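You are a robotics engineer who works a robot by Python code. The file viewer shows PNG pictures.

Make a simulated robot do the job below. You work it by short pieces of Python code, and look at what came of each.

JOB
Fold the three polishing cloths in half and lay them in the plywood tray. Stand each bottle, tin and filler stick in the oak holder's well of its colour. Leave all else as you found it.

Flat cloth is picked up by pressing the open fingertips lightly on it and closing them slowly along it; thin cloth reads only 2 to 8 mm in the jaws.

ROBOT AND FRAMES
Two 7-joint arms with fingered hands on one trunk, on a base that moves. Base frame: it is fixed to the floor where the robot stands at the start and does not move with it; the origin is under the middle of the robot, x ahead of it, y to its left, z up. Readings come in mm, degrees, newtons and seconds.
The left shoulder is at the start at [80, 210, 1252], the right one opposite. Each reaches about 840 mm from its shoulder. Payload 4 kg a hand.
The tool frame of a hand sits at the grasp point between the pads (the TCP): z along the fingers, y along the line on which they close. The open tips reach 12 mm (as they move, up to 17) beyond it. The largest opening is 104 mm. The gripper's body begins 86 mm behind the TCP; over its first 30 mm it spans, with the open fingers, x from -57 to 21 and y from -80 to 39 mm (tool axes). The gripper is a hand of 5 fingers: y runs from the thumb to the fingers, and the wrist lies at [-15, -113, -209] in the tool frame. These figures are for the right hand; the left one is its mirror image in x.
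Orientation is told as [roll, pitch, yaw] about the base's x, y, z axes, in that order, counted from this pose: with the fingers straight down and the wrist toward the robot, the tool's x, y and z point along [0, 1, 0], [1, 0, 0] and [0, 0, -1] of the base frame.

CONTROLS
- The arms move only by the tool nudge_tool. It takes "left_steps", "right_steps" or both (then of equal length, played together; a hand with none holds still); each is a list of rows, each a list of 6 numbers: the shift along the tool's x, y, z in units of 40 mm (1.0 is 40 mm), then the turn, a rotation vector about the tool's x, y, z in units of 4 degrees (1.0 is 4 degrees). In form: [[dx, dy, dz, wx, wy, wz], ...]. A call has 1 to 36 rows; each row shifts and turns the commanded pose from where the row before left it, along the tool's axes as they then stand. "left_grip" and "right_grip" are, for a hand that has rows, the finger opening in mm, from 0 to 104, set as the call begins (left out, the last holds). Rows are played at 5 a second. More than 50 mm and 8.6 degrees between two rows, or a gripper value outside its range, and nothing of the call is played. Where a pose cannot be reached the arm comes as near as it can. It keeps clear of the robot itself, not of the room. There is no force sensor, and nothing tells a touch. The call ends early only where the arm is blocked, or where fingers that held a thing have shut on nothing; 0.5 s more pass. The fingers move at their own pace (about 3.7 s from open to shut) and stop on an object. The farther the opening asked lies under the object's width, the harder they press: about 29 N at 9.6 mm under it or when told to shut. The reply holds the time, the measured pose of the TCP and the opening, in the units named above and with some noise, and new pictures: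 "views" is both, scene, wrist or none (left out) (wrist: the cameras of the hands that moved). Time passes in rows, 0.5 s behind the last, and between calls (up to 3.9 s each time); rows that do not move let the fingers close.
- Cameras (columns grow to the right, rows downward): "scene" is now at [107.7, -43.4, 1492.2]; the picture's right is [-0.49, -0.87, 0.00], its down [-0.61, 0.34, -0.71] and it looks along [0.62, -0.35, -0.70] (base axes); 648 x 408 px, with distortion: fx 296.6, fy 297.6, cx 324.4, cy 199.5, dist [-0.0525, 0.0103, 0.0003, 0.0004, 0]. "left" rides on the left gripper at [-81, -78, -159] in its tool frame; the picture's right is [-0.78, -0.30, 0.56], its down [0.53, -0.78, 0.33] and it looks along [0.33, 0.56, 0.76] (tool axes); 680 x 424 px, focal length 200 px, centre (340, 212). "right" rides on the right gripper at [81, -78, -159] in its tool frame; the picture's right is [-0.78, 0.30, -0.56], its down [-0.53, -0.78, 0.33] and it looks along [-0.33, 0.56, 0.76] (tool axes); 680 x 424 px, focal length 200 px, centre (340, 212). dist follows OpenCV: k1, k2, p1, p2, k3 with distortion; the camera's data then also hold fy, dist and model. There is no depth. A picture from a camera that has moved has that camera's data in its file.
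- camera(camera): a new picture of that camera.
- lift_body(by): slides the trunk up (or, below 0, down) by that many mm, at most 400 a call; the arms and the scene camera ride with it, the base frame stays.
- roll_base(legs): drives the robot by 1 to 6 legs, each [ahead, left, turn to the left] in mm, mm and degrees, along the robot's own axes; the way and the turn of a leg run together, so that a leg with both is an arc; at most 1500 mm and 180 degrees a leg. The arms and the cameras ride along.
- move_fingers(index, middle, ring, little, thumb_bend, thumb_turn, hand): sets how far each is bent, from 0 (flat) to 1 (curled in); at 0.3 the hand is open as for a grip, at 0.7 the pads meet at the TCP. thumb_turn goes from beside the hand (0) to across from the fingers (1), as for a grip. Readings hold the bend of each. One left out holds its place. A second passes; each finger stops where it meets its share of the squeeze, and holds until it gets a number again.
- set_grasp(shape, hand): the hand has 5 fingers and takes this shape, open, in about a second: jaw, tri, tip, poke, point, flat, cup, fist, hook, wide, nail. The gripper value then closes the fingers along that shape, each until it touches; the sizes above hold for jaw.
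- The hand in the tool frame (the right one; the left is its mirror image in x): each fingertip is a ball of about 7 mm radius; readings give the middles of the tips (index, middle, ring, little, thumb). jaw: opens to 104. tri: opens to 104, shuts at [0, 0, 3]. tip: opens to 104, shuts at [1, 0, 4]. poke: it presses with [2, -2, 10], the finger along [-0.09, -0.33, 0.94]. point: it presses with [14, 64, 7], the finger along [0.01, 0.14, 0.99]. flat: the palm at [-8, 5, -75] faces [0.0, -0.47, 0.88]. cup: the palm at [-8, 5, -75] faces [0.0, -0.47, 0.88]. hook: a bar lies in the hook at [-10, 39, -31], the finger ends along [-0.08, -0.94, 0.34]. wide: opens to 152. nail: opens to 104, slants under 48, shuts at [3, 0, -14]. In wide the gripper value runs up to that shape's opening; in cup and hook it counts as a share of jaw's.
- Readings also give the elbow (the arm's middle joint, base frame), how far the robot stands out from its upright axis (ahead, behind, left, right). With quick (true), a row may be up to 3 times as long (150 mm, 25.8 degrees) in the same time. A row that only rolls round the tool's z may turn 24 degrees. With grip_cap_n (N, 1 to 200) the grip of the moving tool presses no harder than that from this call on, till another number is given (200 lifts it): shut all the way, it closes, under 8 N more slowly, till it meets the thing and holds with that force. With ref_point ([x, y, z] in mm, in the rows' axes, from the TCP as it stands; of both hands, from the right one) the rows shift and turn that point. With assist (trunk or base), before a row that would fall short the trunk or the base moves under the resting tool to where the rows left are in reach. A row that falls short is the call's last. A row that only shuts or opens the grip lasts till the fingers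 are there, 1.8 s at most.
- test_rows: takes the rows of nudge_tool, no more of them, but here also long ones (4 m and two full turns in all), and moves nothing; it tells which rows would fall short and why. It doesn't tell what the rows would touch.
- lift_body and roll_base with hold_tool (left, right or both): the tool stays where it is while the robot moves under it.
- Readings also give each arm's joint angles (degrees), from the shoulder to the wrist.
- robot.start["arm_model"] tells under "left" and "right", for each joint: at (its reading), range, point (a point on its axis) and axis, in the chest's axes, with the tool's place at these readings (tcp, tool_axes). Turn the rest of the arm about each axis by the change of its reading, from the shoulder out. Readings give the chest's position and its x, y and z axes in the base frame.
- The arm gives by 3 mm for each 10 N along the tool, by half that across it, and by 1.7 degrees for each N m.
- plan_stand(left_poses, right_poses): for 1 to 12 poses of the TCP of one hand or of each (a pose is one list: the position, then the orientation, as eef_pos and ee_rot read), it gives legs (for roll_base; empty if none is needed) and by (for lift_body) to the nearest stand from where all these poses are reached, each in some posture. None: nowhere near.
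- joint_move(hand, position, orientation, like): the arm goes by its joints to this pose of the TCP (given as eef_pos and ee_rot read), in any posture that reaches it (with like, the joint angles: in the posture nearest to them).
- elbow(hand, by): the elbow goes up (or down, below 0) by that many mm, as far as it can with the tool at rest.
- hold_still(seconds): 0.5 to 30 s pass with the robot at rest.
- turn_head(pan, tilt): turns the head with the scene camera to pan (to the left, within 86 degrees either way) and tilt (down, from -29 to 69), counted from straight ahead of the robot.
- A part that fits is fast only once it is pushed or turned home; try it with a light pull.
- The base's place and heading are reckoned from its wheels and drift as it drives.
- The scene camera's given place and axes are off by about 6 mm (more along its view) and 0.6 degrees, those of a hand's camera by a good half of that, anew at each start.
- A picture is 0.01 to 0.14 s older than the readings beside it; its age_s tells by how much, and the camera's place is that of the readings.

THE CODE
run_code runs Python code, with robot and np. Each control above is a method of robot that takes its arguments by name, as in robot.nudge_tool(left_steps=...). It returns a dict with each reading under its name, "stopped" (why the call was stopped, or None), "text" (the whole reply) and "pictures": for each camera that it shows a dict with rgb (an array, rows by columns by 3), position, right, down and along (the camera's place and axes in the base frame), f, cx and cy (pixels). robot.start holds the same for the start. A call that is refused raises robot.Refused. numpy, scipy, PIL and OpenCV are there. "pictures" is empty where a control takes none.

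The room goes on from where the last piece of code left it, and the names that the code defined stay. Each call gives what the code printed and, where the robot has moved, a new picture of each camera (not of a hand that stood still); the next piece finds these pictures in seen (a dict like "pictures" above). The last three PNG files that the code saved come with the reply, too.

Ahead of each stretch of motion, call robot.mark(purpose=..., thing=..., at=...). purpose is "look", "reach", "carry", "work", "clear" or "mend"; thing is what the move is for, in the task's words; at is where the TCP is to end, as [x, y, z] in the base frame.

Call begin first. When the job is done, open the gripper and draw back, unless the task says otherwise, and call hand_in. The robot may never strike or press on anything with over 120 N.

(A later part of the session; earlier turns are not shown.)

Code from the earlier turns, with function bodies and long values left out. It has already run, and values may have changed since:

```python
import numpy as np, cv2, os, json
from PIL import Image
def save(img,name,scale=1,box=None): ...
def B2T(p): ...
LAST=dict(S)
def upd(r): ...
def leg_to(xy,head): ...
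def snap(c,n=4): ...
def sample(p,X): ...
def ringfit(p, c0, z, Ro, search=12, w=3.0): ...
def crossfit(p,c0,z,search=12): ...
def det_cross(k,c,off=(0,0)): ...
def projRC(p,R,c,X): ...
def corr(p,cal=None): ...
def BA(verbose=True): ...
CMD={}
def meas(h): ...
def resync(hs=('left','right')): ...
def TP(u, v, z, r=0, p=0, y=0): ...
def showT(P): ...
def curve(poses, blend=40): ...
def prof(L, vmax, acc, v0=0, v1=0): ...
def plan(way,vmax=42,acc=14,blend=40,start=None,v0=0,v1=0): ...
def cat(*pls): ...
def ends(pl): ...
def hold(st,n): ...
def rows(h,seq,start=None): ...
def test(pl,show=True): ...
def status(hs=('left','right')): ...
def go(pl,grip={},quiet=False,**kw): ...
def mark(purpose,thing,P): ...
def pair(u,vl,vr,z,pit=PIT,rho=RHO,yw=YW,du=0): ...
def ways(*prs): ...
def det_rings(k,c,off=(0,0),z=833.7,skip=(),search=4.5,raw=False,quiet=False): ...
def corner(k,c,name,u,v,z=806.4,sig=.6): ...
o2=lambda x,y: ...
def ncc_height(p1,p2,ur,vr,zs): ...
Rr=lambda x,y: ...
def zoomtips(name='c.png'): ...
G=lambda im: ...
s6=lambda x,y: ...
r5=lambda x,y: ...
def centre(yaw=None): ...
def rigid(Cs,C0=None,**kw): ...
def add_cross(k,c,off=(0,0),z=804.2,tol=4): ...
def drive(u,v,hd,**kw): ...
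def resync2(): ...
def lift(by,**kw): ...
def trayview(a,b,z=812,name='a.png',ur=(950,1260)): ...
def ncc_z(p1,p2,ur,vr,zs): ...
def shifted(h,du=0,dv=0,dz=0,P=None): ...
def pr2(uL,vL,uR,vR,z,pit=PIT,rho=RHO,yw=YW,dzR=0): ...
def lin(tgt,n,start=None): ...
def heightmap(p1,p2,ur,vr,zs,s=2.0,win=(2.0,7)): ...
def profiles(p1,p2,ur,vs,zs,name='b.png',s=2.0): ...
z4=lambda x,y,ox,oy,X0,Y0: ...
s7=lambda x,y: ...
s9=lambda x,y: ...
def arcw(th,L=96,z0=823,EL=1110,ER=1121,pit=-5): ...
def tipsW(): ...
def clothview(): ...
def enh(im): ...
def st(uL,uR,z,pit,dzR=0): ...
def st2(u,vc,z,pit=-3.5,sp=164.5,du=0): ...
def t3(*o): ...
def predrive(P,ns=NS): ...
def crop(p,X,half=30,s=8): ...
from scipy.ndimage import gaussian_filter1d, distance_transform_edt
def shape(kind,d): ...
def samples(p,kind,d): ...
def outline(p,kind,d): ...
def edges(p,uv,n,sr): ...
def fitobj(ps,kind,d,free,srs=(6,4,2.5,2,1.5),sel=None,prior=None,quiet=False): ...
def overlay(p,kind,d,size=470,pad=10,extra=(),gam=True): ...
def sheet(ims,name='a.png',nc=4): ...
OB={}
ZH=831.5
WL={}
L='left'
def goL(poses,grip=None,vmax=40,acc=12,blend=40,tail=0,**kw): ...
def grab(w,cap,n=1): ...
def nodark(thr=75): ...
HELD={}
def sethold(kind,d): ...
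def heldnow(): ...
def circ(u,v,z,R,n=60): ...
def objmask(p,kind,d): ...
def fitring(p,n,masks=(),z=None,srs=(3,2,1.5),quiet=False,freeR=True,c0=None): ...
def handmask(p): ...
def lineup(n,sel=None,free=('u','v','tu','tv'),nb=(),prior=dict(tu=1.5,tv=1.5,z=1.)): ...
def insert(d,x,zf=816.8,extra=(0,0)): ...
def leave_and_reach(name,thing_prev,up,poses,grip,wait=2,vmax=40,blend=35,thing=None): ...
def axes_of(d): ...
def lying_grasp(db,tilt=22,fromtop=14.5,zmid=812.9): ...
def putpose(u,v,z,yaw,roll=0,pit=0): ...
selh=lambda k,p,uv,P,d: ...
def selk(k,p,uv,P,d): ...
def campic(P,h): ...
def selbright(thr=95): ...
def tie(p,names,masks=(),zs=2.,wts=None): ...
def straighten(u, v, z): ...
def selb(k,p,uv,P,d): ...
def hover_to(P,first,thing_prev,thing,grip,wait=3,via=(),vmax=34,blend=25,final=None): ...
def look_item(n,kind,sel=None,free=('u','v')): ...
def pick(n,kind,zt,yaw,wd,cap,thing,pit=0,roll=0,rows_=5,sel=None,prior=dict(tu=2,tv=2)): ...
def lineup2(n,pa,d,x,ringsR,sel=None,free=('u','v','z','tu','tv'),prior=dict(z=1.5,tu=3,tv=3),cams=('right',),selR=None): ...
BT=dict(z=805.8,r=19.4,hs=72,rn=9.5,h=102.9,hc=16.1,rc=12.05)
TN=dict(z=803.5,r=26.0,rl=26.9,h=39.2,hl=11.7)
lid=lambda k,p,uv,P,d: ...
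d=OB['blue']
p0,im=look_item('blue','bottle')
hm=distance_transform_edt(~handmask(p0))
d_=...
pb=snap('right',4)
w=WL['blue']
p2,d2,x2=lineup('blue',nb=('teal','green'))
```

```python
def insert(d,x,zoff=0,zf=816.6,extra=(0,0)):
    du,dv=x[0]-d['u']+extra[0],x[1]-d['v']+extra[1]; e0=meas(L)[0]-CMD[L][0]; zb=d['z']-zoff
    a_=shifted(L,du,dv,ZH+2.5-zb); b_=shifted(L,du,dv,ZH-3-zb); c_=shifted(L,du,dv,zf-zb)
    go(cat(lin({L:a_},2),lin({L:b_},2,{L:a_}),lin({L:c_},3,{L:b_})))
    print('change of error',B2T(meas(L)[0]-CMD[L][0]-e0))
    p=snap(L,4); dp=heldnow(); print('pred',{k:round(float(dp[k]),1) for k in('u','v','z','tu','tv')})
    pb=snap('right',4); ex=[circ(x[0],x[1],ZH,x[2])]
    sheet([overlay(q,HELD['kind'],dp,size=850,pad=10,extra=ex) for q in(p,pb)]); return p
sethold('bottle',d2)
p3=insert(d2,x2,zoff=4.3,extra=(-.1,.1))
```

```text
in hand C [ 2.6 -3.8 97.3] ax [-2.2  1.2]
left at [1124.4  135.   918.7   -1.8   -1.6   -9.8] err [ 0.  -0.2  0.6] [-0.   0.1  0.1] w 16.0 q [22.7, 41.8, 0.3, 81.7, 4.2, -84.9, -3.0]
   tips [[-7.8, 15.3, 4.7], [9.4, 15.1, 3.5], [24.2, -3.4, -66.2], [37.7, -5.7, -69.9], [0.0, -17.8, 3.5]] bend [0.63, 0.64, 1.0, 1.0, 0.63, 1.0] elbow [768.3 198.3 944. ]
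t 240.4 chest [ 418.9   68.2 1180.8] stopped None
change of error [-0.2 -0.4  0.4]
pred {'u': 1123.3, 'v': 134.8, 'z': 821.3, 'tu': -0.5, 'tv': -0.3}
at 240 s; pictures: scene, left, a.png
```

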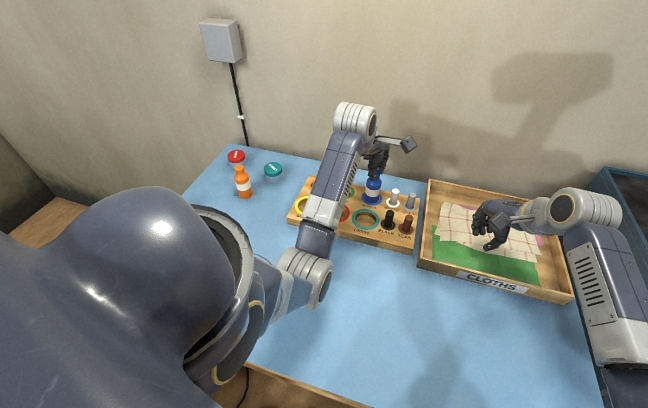

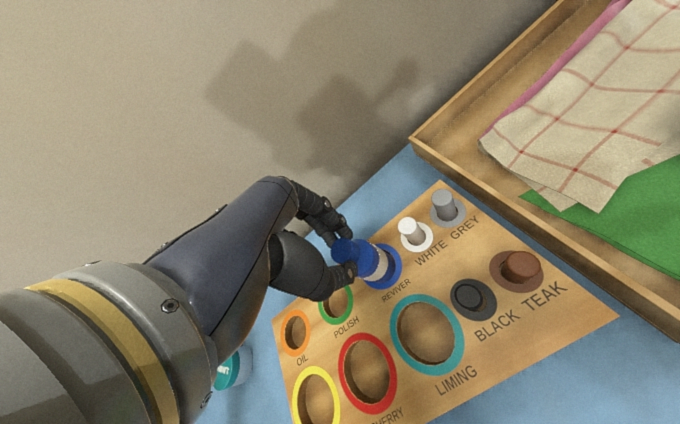

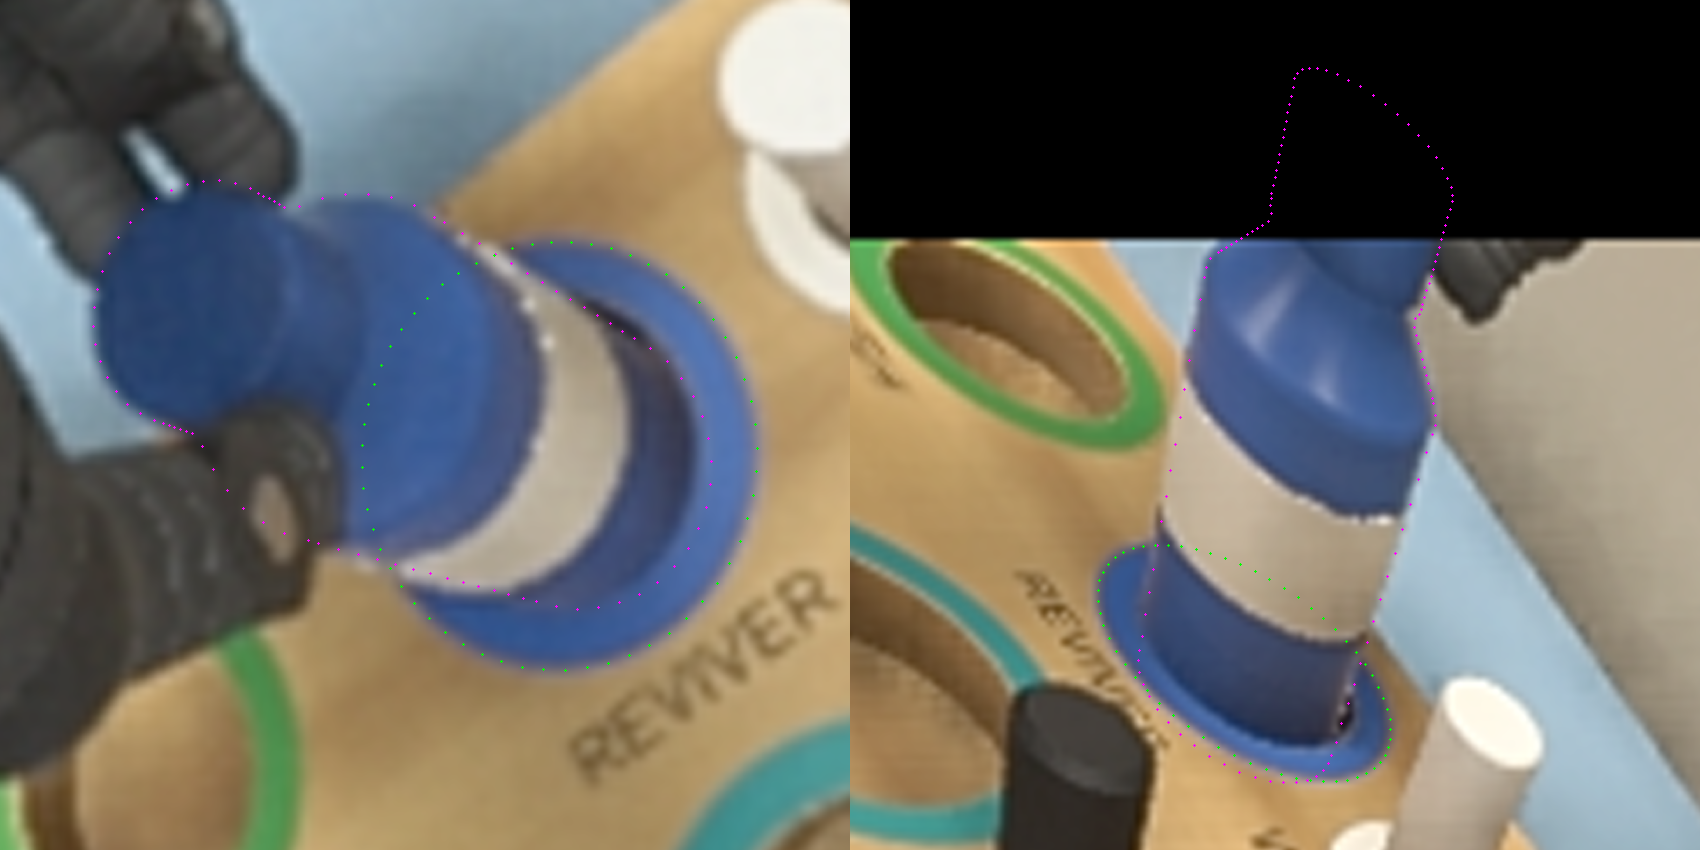

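```python
d=OB['yellow']
first=shifted(L,0,0,48)
pl=cat(hold({L:CMD[L]},2),plan({L:[first,TP(d['u']+22,d['v']-50,955,0,-1,36),TP(d['u'],d['v'],875,0,-1,40)]},vmax=34,acc=7,blend=[20,40]))
assert test(pl)
mark('reach','yellow tin',TP(d['u'],d['v'],836))
go(pl,{L:72})
p0,im=look_item('yellow','tin',sel=lid); hm=distance_transform_edt(~handmask(p0))
d_=fitobj([p0],'tin',OB['yellow'],['u','v','r','rl','h'],srs=(2,1.5),sel=lambda k,p,uv,P,d:hm[uv[:,1].astype(int),uv[:,0].astype(int)]>1,prior=dict(h=1))
sheet([im,overlay(p0,'tin',d_,size=700,pad=10)])
```

```text
25 rows: every row is in reach
left at [908.2 632.2 873.5  -0.2  -0.6  39.9] err [-1.4 -0.2 -1.5] [-0.4  0.2 -0.1] w 73.8 q [70.2, 38.1, 24.1, 81.5, 1.3, -82.4, -25.7]
   tips [[-9.6, 42.8, 4.0], [8.2, 42.3, 3.9], [24.8, -7.5, -55.2], [36.0, -7.8, -61.6], [2.1, -43.8, 2.9]] bend [0.42, 0.42, 0.95, 0.96, 0.41, 0.99] elbow [716.7 324.2 934. ]
t 246.9 chest [ 418.1   69.5 1180.8] stopped None
{'u': '909.5±0.2', 'v': '632.2±0.4'} n [57] med res 0.28
was 909.6 632.4
{'u': '909.8±0.1', 'v': '632.1±0.4', 'r': '26.0±0.3', 'rl': '27.4±0.1', 'h': '39.0±0.7'} n [81] med res 0.10
at 247 s; pictures: scene, left, a.png
```

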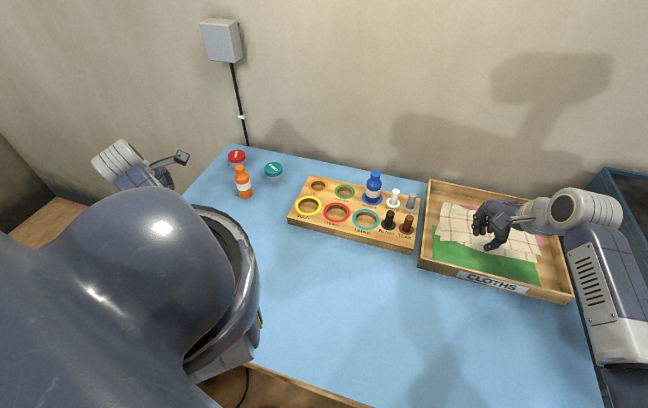

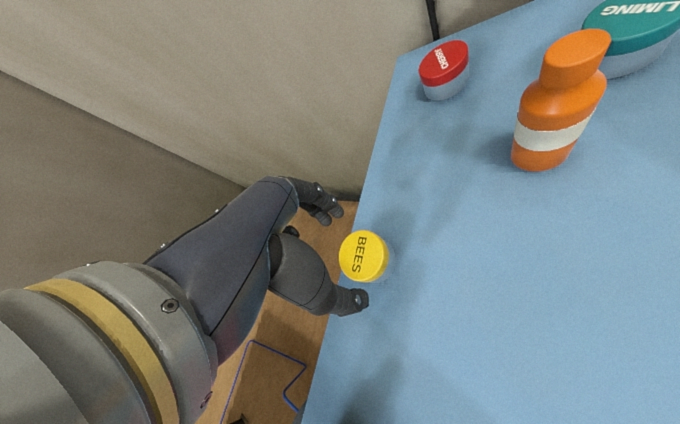

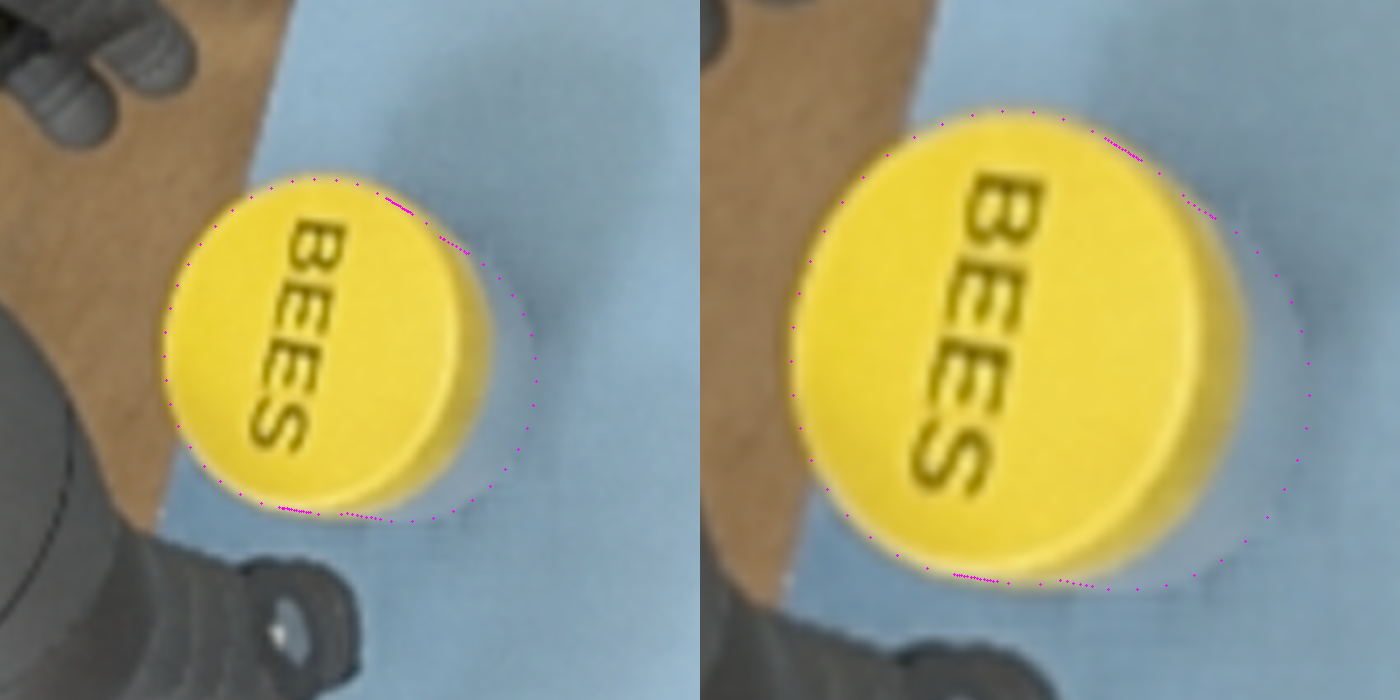

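```python
TN.update(rl=27.35,r=26.2,h=39.1)
for n in('yellow','teal','red'): OB[n].update(rl=27.35,r=26.2,h=39.1)
OB['yellow'].update(u=d_['u'],v=d_['v'])
OB['red']=fitobj([p0],'tin',OB['red'],['u','v'],srs=(3,2,1.5),sel=lid); o_=fitobj([p0],'bottle',OB['orange'],['u','v'],srs=(3,2,1.5))
p1,d1=pick('yellow','tin',838.3,38,44,14,'yellow tin',pit=-1,prior=dict(tu=.7,tv=.7))
if LAST['left_grip_width']>46 and abs(d1['tu'])<4 and abs(d1['tv'])<4:
    w=WL['yellow']; mark('carry','yellow tin',putpose(w[0],w[1],ZH-13,6,0,-1))
    goL([shifted(L,-1,-4,58),putpose(935,440,872,20,0,-1),putpose(w[0]-4,w[1]+6,868,6,0,-1),putpose(w[0],w[1],ZH+8,6,0,-1)],vmax=30,acc=6,blend=[30,80,24])
    p2,d2,x2=lineup('yellow',nb=('red','orange'),prior=dict(tu=1,tv=1))
```

```text
{'u': '1163.6±0.4', 'v': '588.6±0.2'} n [55] med res 0.21
{'u': '1044.1±0.2', 'v': '493.2±0.1'} n [131] med res 0.36
left at [909.9 632.  837.9  -0.3  -0.8  38. ] err [-0.7 -0.2 -1.3] [-0.4 -0.  -0. ] w 47.3 q [70.3, 35.1, 24.7, 78.3, 3.8, -77.0, -28.7]
   tips [[-9.1, 29.5, 4.1], [9.4, 28.4, 4.0], [24.9, -5.9, -63.6], [36.2, -6.1, -70.2], [-0.3, -34.1, 3.0]] bend [0.52, 0.53, 1.0, 1.0, 0.51, 1.0] elbow [707.1 315.4 925. ]
t 250.3 chest [ 418.1   69.4 1180.8] stopped None
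{'u': '907.8±0.2', 'v': '630.5±0.3', 'tu': '0.0±0.3', 'tv': '-0.0±0.4'} n [39] med res 0.19
in hand C [ 0.3 -3.1 34.4] ax [-0.3  0.8]
left at [1042.3  293.6  873.2   -0.6   -0.9    6.2] err [ 0.2 -0.2 -0.7] [-0.2 -0.1  0.2] w 47.3 q [37.1, 24.9, 6.1, 98.8, 3.5, -86.0, -8.0]
   tips [[-9.1, 29.5, 4.1], [9.4, 28.4, 4.0], [25.3, -3.7, -65.9], [37.0, -5.4, -70.5], [-0.3, -34.1, 3.0]] bend [0.52, 0.53, 1.0, 1.0, 0.52, 1.0] elbow [691.7 230.8 900. ]
t 254.6 chest [ 418.4   68.6 1180.2] stopped None
{'u': '1040.1±0.3', 'v': '292.4±0.3', 'tu': '-0.2±0.6', 'tv': '0.4±0.6'} n [42] med res 0.22
pred {'u': np.float64(1039.8), 'v': np.float64(293.3), 'z': np.float64(838.8), 'tu': np.float64(-0.1), 'tv': np.float64(0.2)}
ring yellow [1039.1  293.3] d [-0.4 -0.4  0.6] n 30 res 0.06
ring red [1039.8  213.4] d [-0.3 -0.6  0.4] n 60 res 0.06
ring orange [1122.3  294.3] d [ 0.  -0.2  0.6] n 36 res 0.04
offset well-object [-0.9  0.9]
at 255 s; pictures: scene, left, b.png, a.png
```

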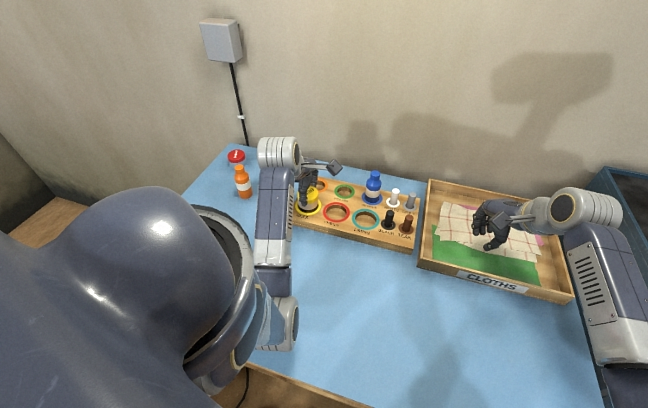

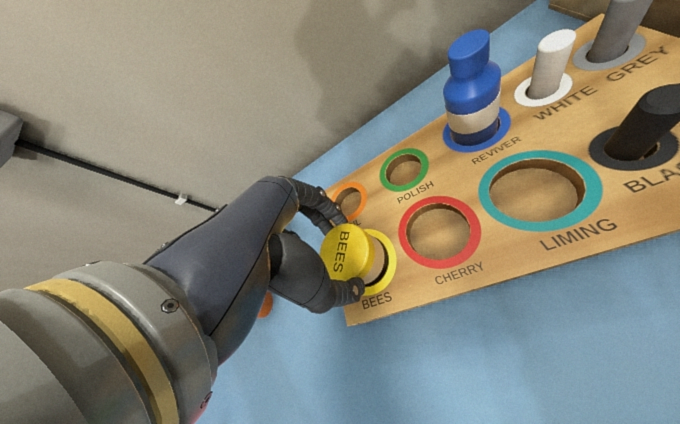

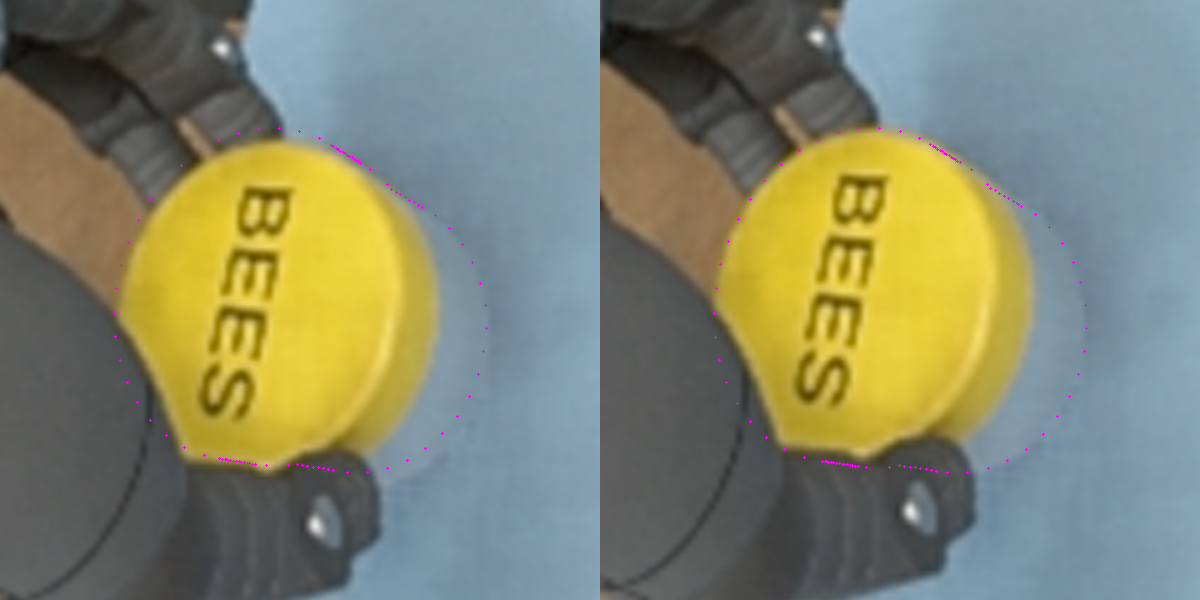

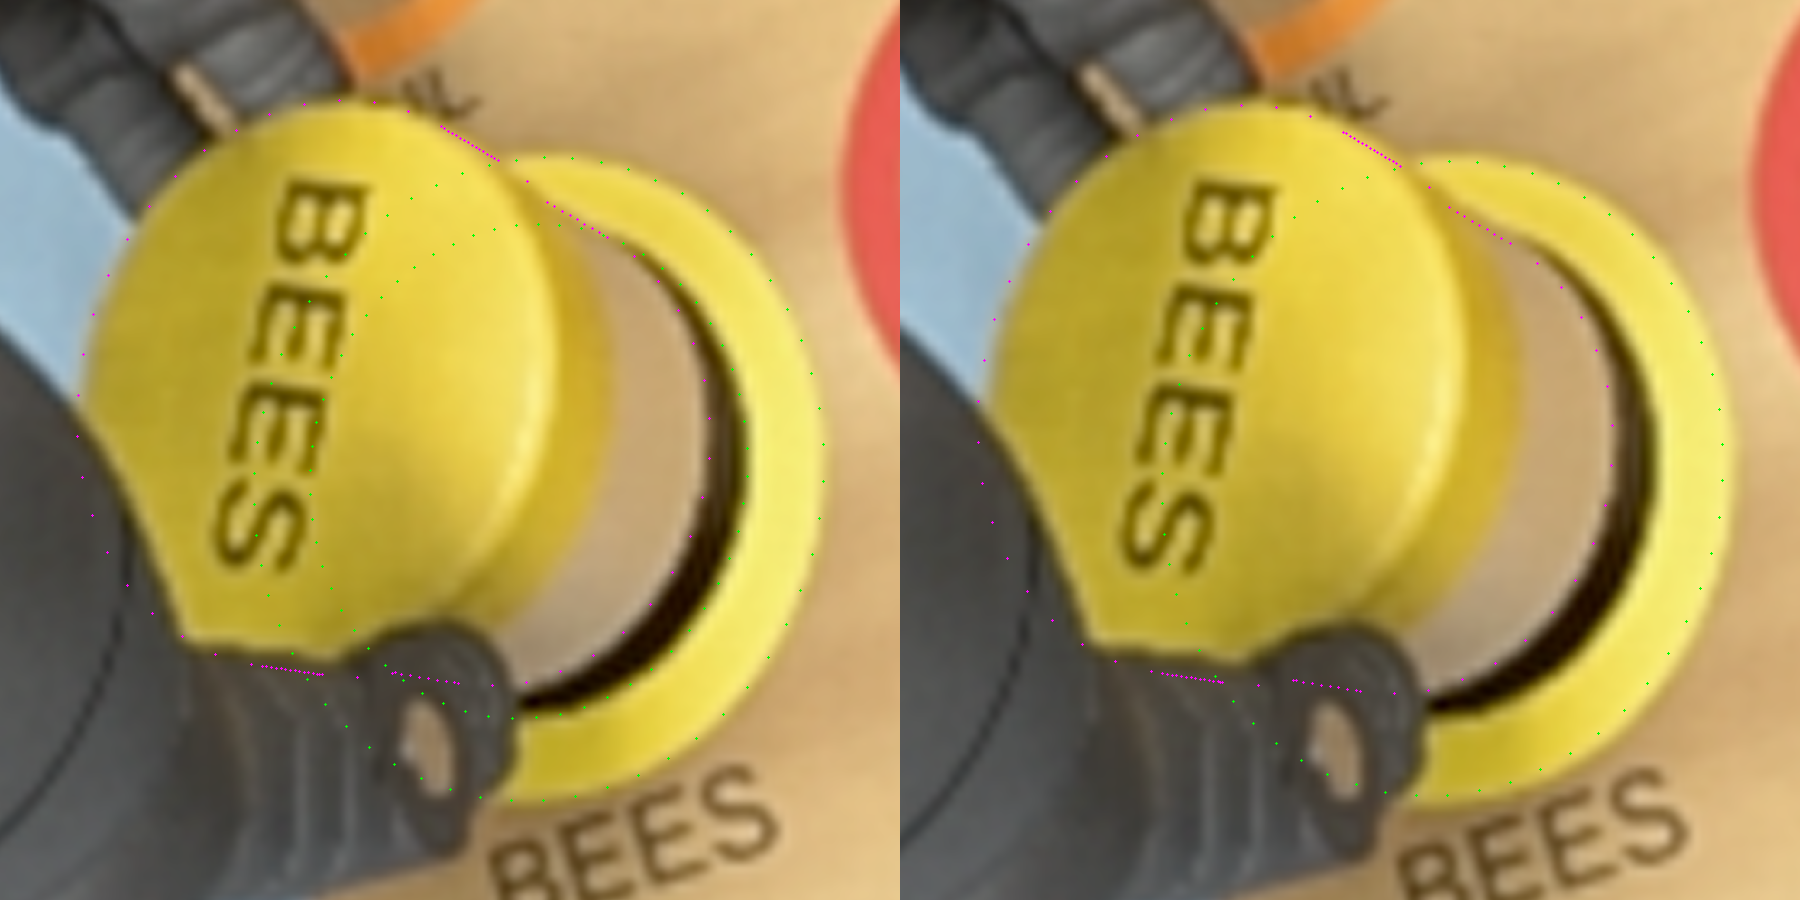

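```python
hm=distance_transform_edt(~handmask(p2))
d3=fitobj([p2],'tin',d2,['u','v','tu','tv','r'],srs=(2,1.5),sel=lambda k,p,uv,P,d:hm[uv[:,1].astype(int),uv[:,0].astype(int)]>0,prior=dict(tu=1,tv=1))
print(x2[:2]-[d3['u'],d3['v']])
d3=dict(d2,u=(d2['u']+d3['u'])/2,v=(d2['v']+d3['v'])/2,r=26.5)
sethold('tin',d3)
p3=insert(d3,x2,zoff=2.0)
```

```text
{'u': '1040.6±0.3', 'v': '293.9±0.8', 'tu': '-0.2±0.5', 'tv': '-1.2±1.3', 'r': '27.3±0.5'} n [44] med res 0.09
[-1.5 -0.6]
in hand C [ 0.1 -2.6 34.4] ax [-0.2  0.7]
left at [1040.6  293.9  852.8   -0.6   -0.8    6.2] err [-0.3 -0.  -0.9] [-0.3 -0.   0.2] w 46.9 q [37.0, 22.3, 6.3, 97.7, 3.8, -82.4, -8.3]
   tips [[-9.1, 29.5, 4.1], [9.2, 29.9, 3.8], [25.3, -3.7, -65.9], [37.0, -5.4, -70.5], [-0.3, -34.1, 3.0]] bend [0.52, 0.53, 1.0, 1.0, 0.52, 1.0] elbow [679.1 229.1 895. ]
t 256.3 chest [ 418.5   68.6 1180.2] stopped None
change of error [-0.6  0.2 -0.2]
pred {'u': 1038.5, 'v': 293.5, 'z': 818.4, 'tu': -0.1, 'tv': 0.4}
at 256 s; pictures: scene, left, a.png
```

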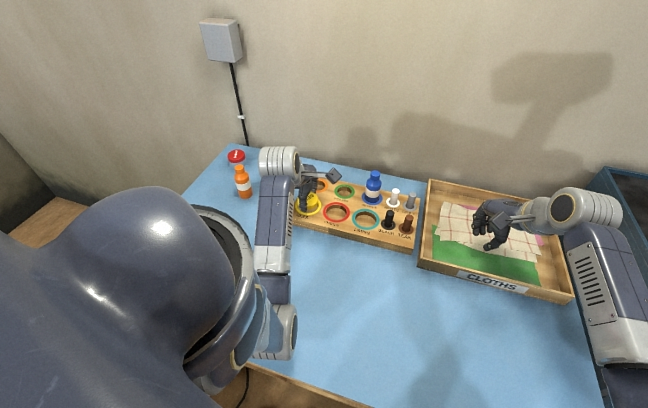

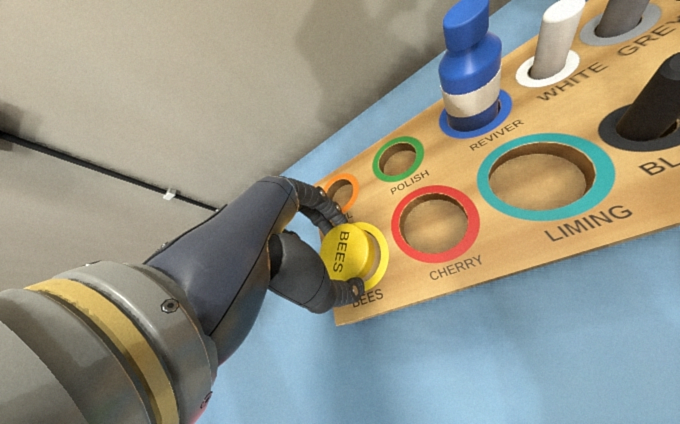

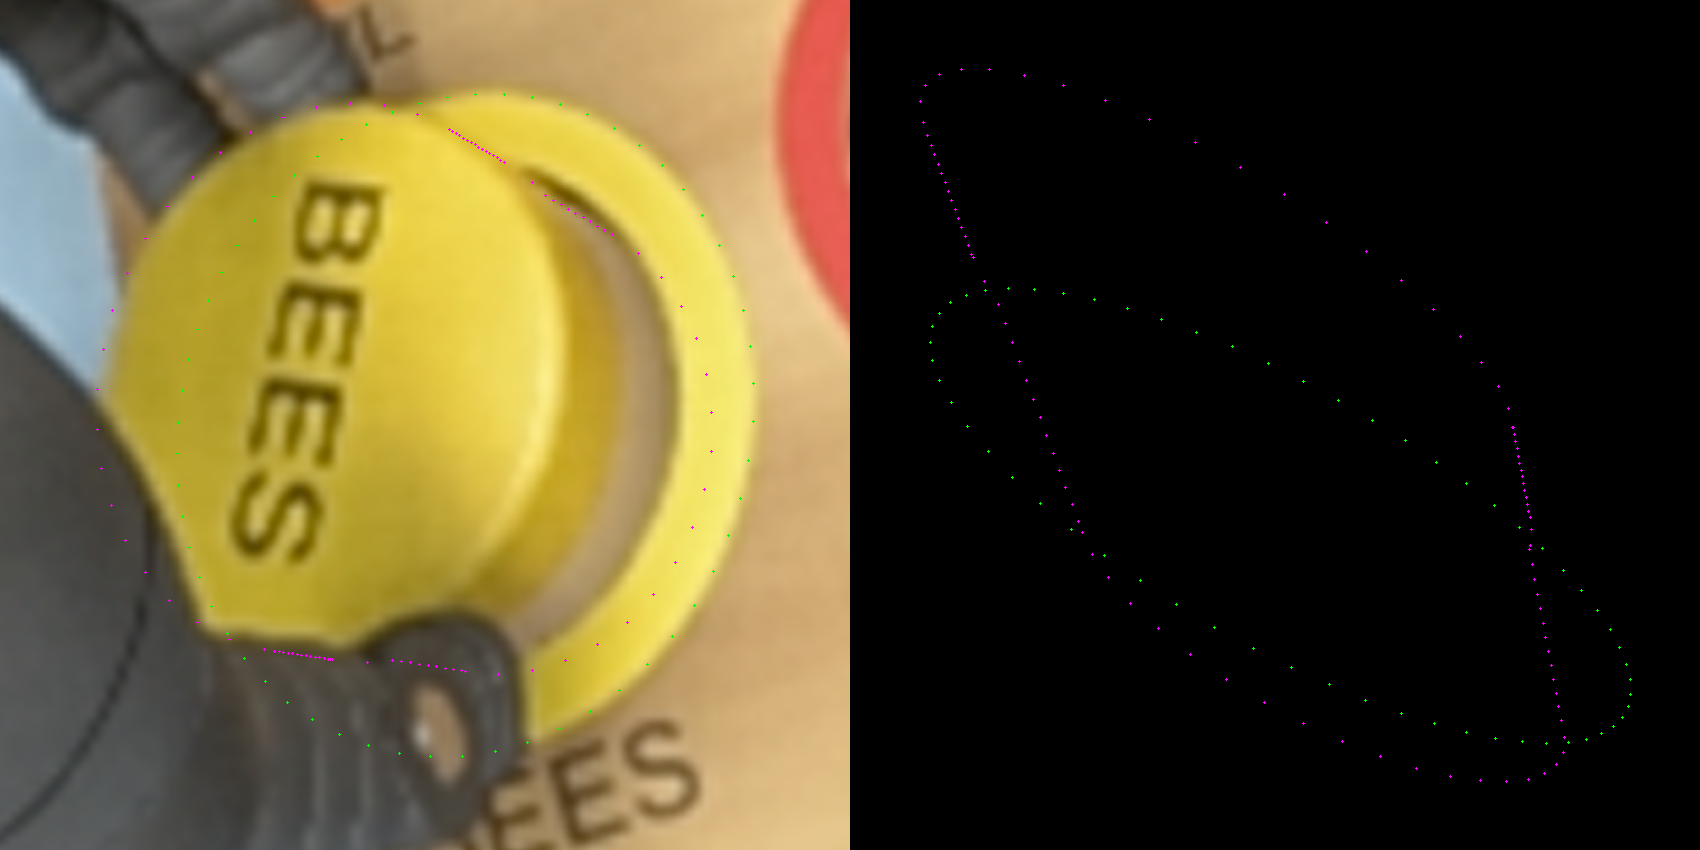

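```python
d=OB['orange']; d.update(u=1044.1,v=493.1)
hover_to(TP(d['u'],d['v'],945,0,-2,22),shifted(L,0,0,58),'yellow tin','orange bottle',66,wait=3,via=[TP(d['u'],d['v']-75,962,0,-2,17)],blend=[25,40],vmax=30,final=TP(d['u'],d['v'],903))
p0,im=look_item('orange','bottle'); ps=snap('scene',5)
sheet([im,cv2.resize(G(ps['rgb'][150:270,290:410]),(700,700),interpolation=cv2.INTER_CUBIC)])
```

```text
left at [1044.   493.2  944.2   -0.3   -2.    21.9] err [-0.1  0.1 -0.8] [-0.3 -0.1 -0.1] w 66.6 q [54.9, 44.8, 14.0, 84.0, 1.8, -90.3, -17.5]
   tips [[-9.3, 38.8, 4.0], [8.7, 39.5, 3.6], [25.2, -6.8, -54.9], [35.7, -8.4, -62.2], [-0.6, -42.4, 2.6]] bend [0.45, 0.45, 0.95, 0.96, 0.44, 0.99] elbow [763.4 300.7 954. ]
t 260.7 chest [ 418.5   69.1 1180.2] stopped None
{'u': '1044.8±0.1', 'v': '493.0±0.2'} n [102] med res 0.19
was 1044.1 493.1
at 261 s; pictures: scene, left, a.png
```

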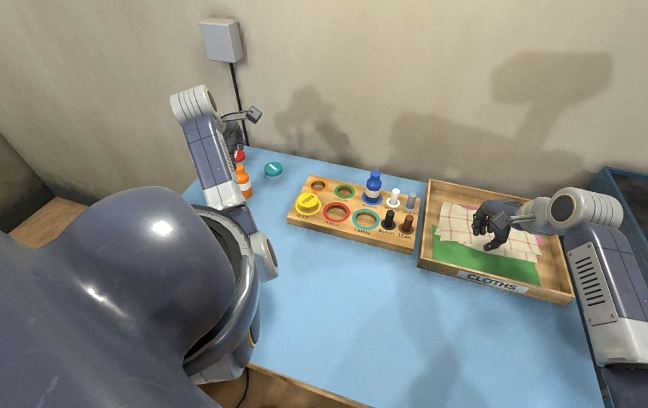

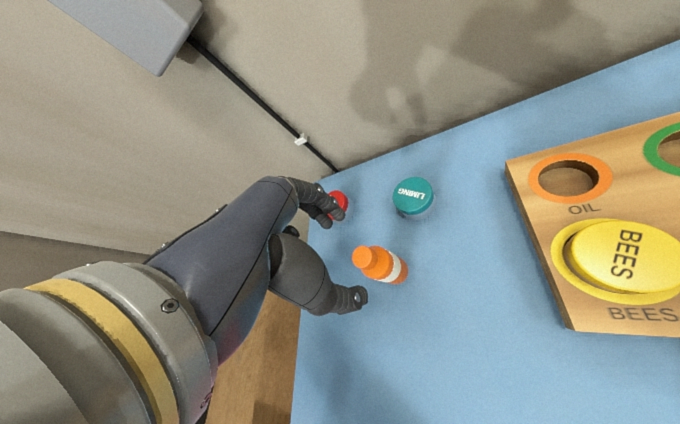

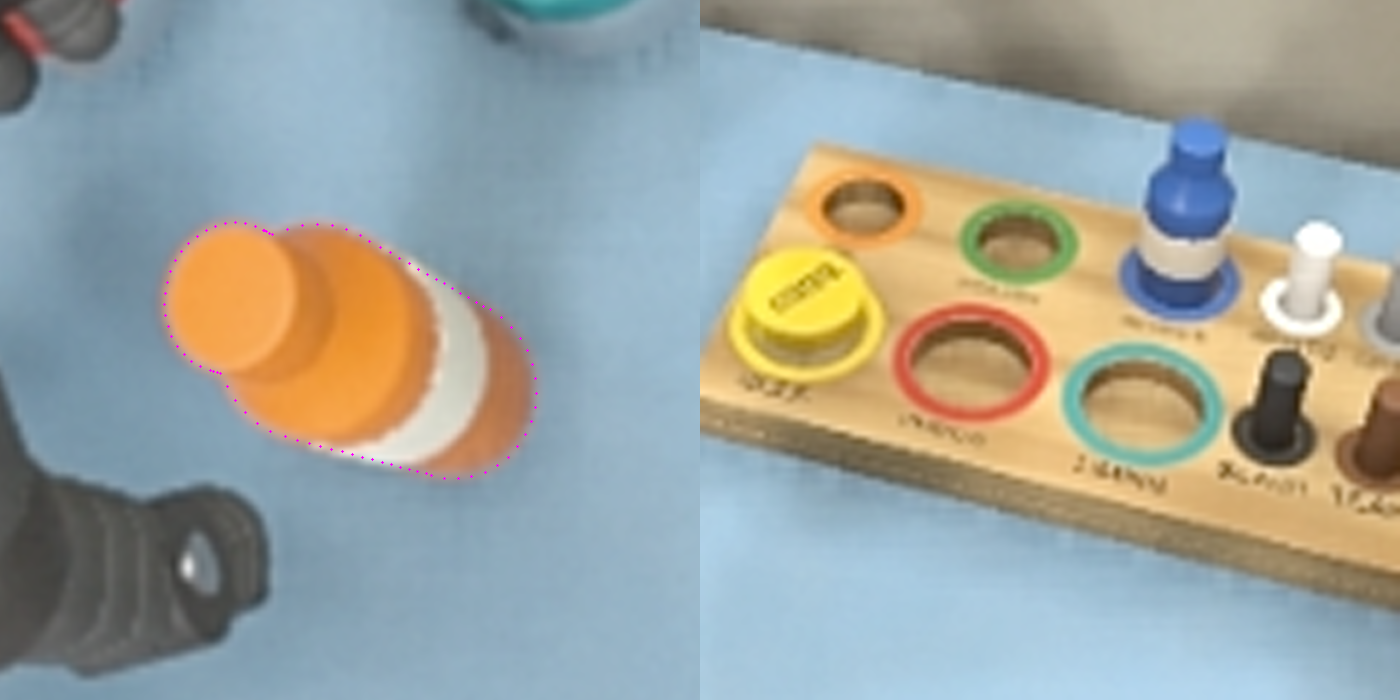

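```python
def pick(n,kind,zt,yaw,wd,cap,thing,pit=0,roll=0,rows_=5,sel=None,prior=dict(tu=2,tv=2),pre=None,dy=0):
    d=OB[n]; g=TP(d['u'],d['v'],zt,roll,pit,yaw); e=meas(L)[0]-CMD[L][0]; g=(g[0]-.6*e+dy*g[1][:,1],g[1])
    mark('reach',thing,g); goL([g],grip=pre,vmax=14,acc=6,quiet=True)
    grab(wd,cap,rows_)
    p=snap(L,5); hm=distance_transform_edt(~handmask(p))
    s=lambda k,p,uv,P,d:(hm[np.clip(uv[:,1].astype(int),0,423),np.clip(uv[:,0].astype(int),0,679)]>0)&(sel(k,p,uv,P,d) if sel else True)
    d1=fitobj([p],kind,dict(d,tu=0,tv=0),['u','v','tu','tv'],srs=(3,2,1.5),sel=s,prior=prior)
    sethold(kind,d1); sheet([overlay(p,kind,d,size=500,pad=20),overlay(p,kind,d1,size=500,pad=20)],'b.png'); return p,d1
OB['teal']=fitobj([p0],'tin',OB['teal'],['u','v'],srs=(3,2,1.5),sel=lid)
p1,d1=pick('orange','bottle',903.3,20,14,14,'orange bottle',pit=-2,pre=38,dy=.8)
if LAST['left_grip_width']>14.5 and abs(d1['tu'])<4 and abs(d1['tv'])<4:
    w=WL['orange']; mark('carry','orange bottle',putpose(w[0],w[1],ZH-11,4,0,-2))
    goL([shifted(L,1,-3,72),putpose(w[0]-1,w[1]+6,884,4,0,-2),putpose(w[0],w[1],ZH+10,4,0,-2)],vmax=28,acc=5,blend=[32,30])
    p2,d2,x2=lineup('orange',nb=('green','red'))
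```

```text
{'u': '1143.5±0.4', 'v': '447.2±0.2'} n [56] med res 0.19
left at [1045.3  493.   903.    -0.2   -1.8   20.1] err [-0.3 -0.2 -0.8] [-0.3  0.1  0.1] w 19.0 q [54.9, 40.4, 14.6, 81.8, 3.8, -84.6, -20.0]
   tips [[-9.3, 16.5, 4.7], [8.6, 15.1, 3.9], [24.9, -6.3, -63.9], [37.4, -7.8, -68.9], [0.0, -16.2, 3.0]] bend [0.63, 0.64, 1.0, 1.0, 0.63, 1.0] elbow [747.3 292.5 939. ]
t 264.0 chest [ 418.5   69.1 1180.2] stopped None
{'u': '1045.5±0.2', 'v': '492.7±0.2', 'tu': '-0.4±0.3', 'tv': '-0.2±0.3'} n [62] med res 0.14
in hand C [ 0.  -3.  97.2] ax [-0.2  1.3]
left at [1123.   294.2  938.1   -0.4   -1.1    4.3] err [-0.1 -0.7 -0.6] [-0.2  0.2  0.3] w 19.0 q [35.7, 44.6, 6.3, 82.1, 1.7, -88.7, -8.6]
   tips [[-9.3, 16.5, 4.7], [8.8, 15.4, 3.8], [24.4, -4.4, -65.3], [36.4, -4.6, -71.4], [-0.8, -16.2, 1.9]] bend [0.63, 0.64, 1.0, 1.0, 0.63, 1.0] elbow [779.9 239.7 953. ]
t 267.5 chest [ 418.9   68.6 1180.2] stopped None
{'u': '1121.5±0.2', 'v': '292.7±0.3', 'tu': '-0.0±0.4', 'tv': '0.2±0.3'} n [60] med res 0.23
pred {'u': np.float64(1121.9), 'v': np.float64(293.5), 'z': np.float64(840.9), 'tu': np.float64(0.2), 'tv': np.float64(0.2)}
ring orange [1122.5  294.3] d [ 0.1 -0.2  0.5] n 39 res 0.08
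ring green [1123.1  214.4] d [ 0.1 -0.3  0.4] n 60 res 0.04
ring red [1040.3  213.6] d [ 0.2 -0.4  0.3] n 60 res 0.07
offset well-object [1.  1.6]
at 268 s; pictures: scene, left, b.png, a.png
```

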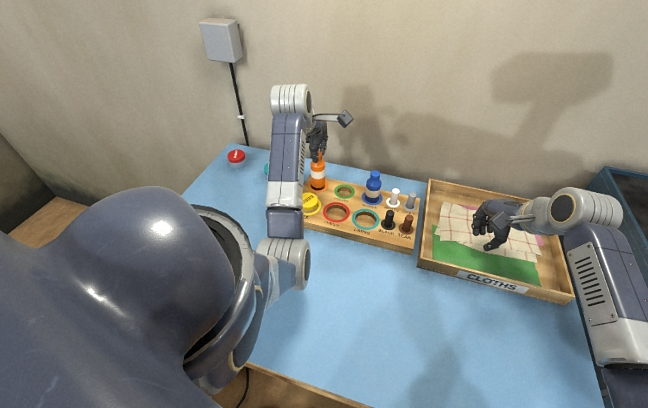

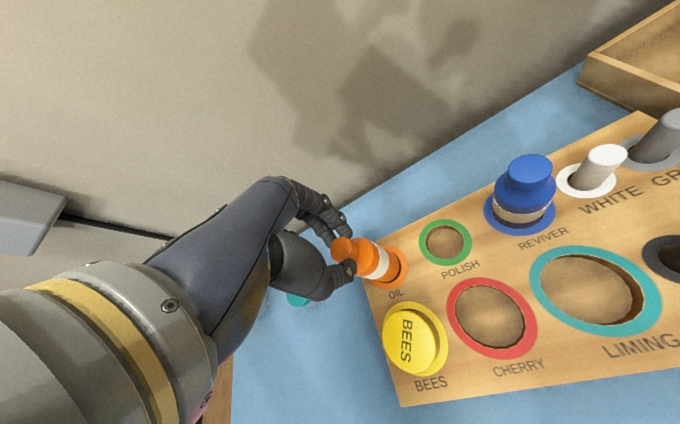

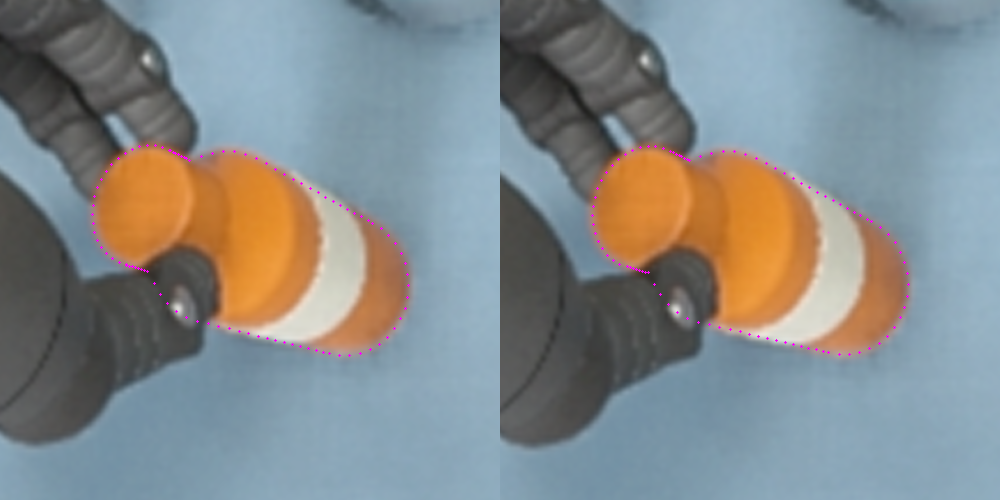

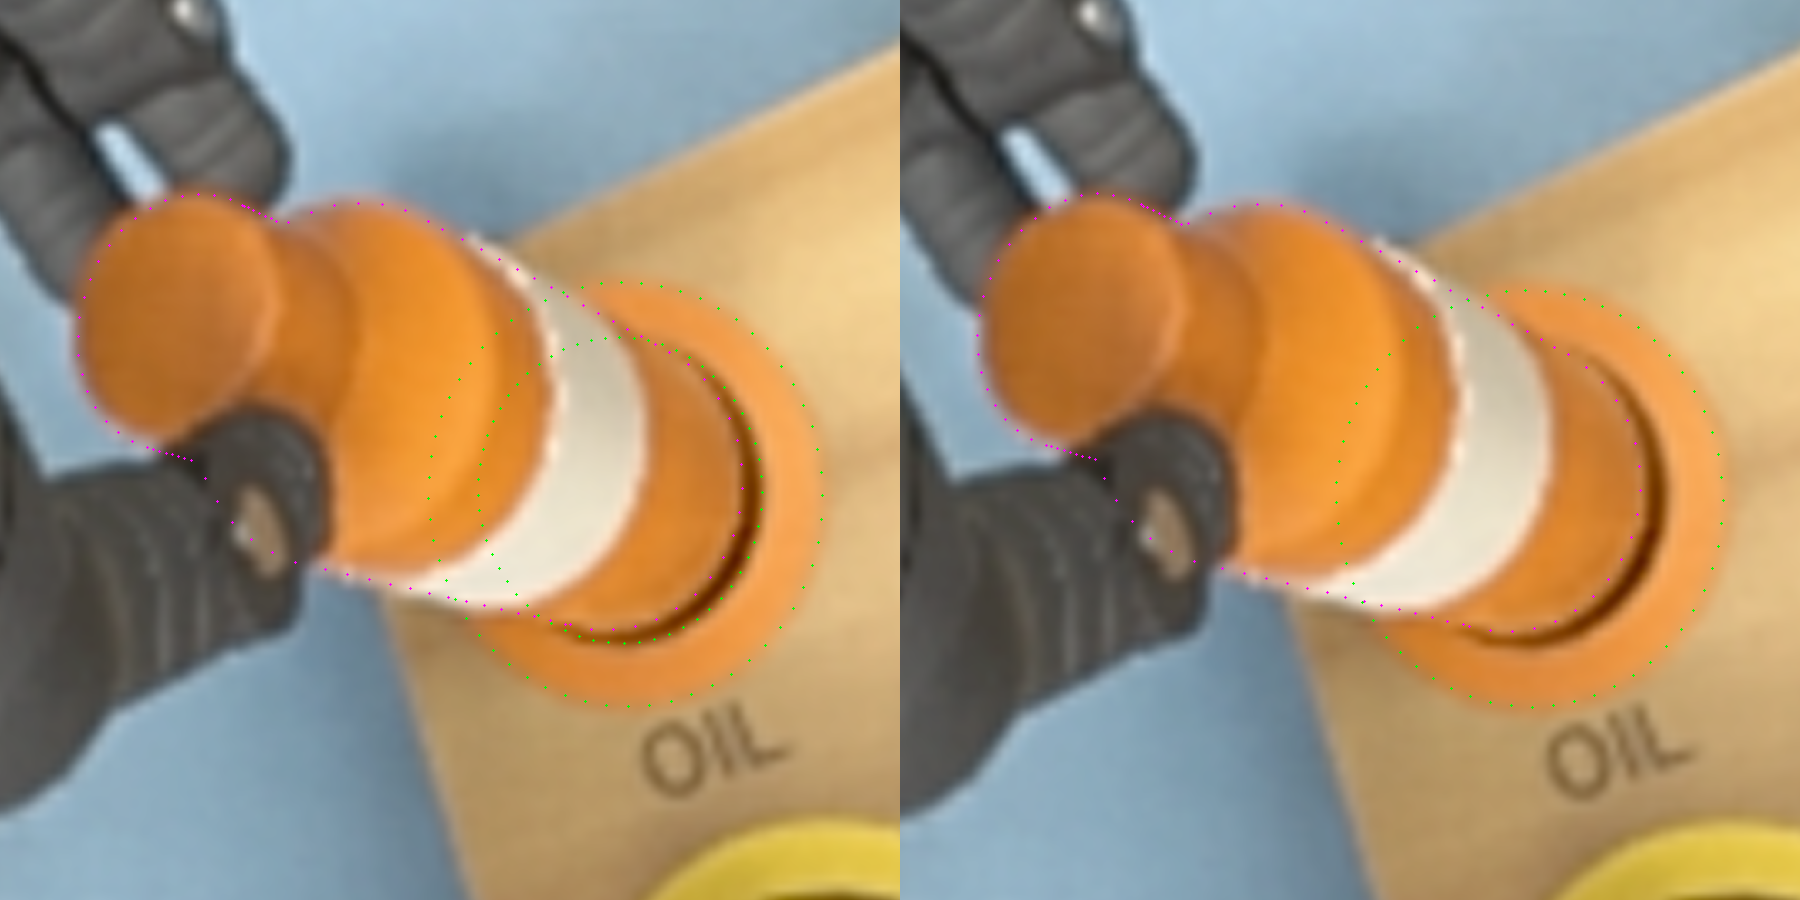

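```python
def insert(d,x,zoff=0,zf=816.6,extra=(0,0)):
    du,dv=x[0]-d['u']+extra[0],x[1]-d['v']+extra[1]; e0=meas(L)[0]-CMD[L][0]; zb=d['z']-zoff
    a_=shifted(L,du,dv,ZH+2.5-zb); b_=shifted(L,du,dv,ZH-3-zb); c_=shifted(L,du,dv,zf-zb)
    go(cat(lin({L:a_},2),lin({L:b_},2,{L:a_}),lin({L:c_},3,{L:b_})))
    print('change of error',B2T(meas(L)[0]-CMD[L][0]-e0))
    p=snap(L,4); dp=heldnow(); print('pred',{k:round(float(dp[k]),1) for k in('u','v','z','tu','tv')})
    pb=snap('scene',4); ex=[circ(x[0],x[1],ZH,x[2])]
    sheet([overlay(q,HELD['kind'],dp,size=700,pad=10,extra=ex) for q in(p,pb)]); return p
sethold('bottle',d2)
p3=insert(d2,x2,zoff=4.3,extra=(-.2,-.3))
```

```text
in hand C [-0.7 -3.5 97.1] ax [-0.2  1.1]
left at [1123.3  295.8  917.9   -0.4   -1.1    4.3] err [-0.6 -0.4 -0.8] [-0.2  0.2  0.3] w 19.0 q [35.8, 42.3, 6.5, 81.4, 1.9, -85.7, -9.0]
   tips [[-9.3, 16.5, 4.7], [8.8, 15.4, 3.8], [24.4, -4.4, -65.3], [36.4, -4.6, -71.4], [-0.8, -16.2, 1.9]] bend [0.63, 0.64, 1.0, 1.0, 0.63, 1.0] elbow [770.7 238.7 945. ]
t 269.4 chest [ 418.8   68.7 1180.2] stopped None
change of error [-0.5  0.3 -0.2]
pred {'u': 1121.7, 'v': 294.3, 'z': 820.7, 'tu': -0.0, 'tv': 0.2}
at 269 s; pictures: scene, left, a.png
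```

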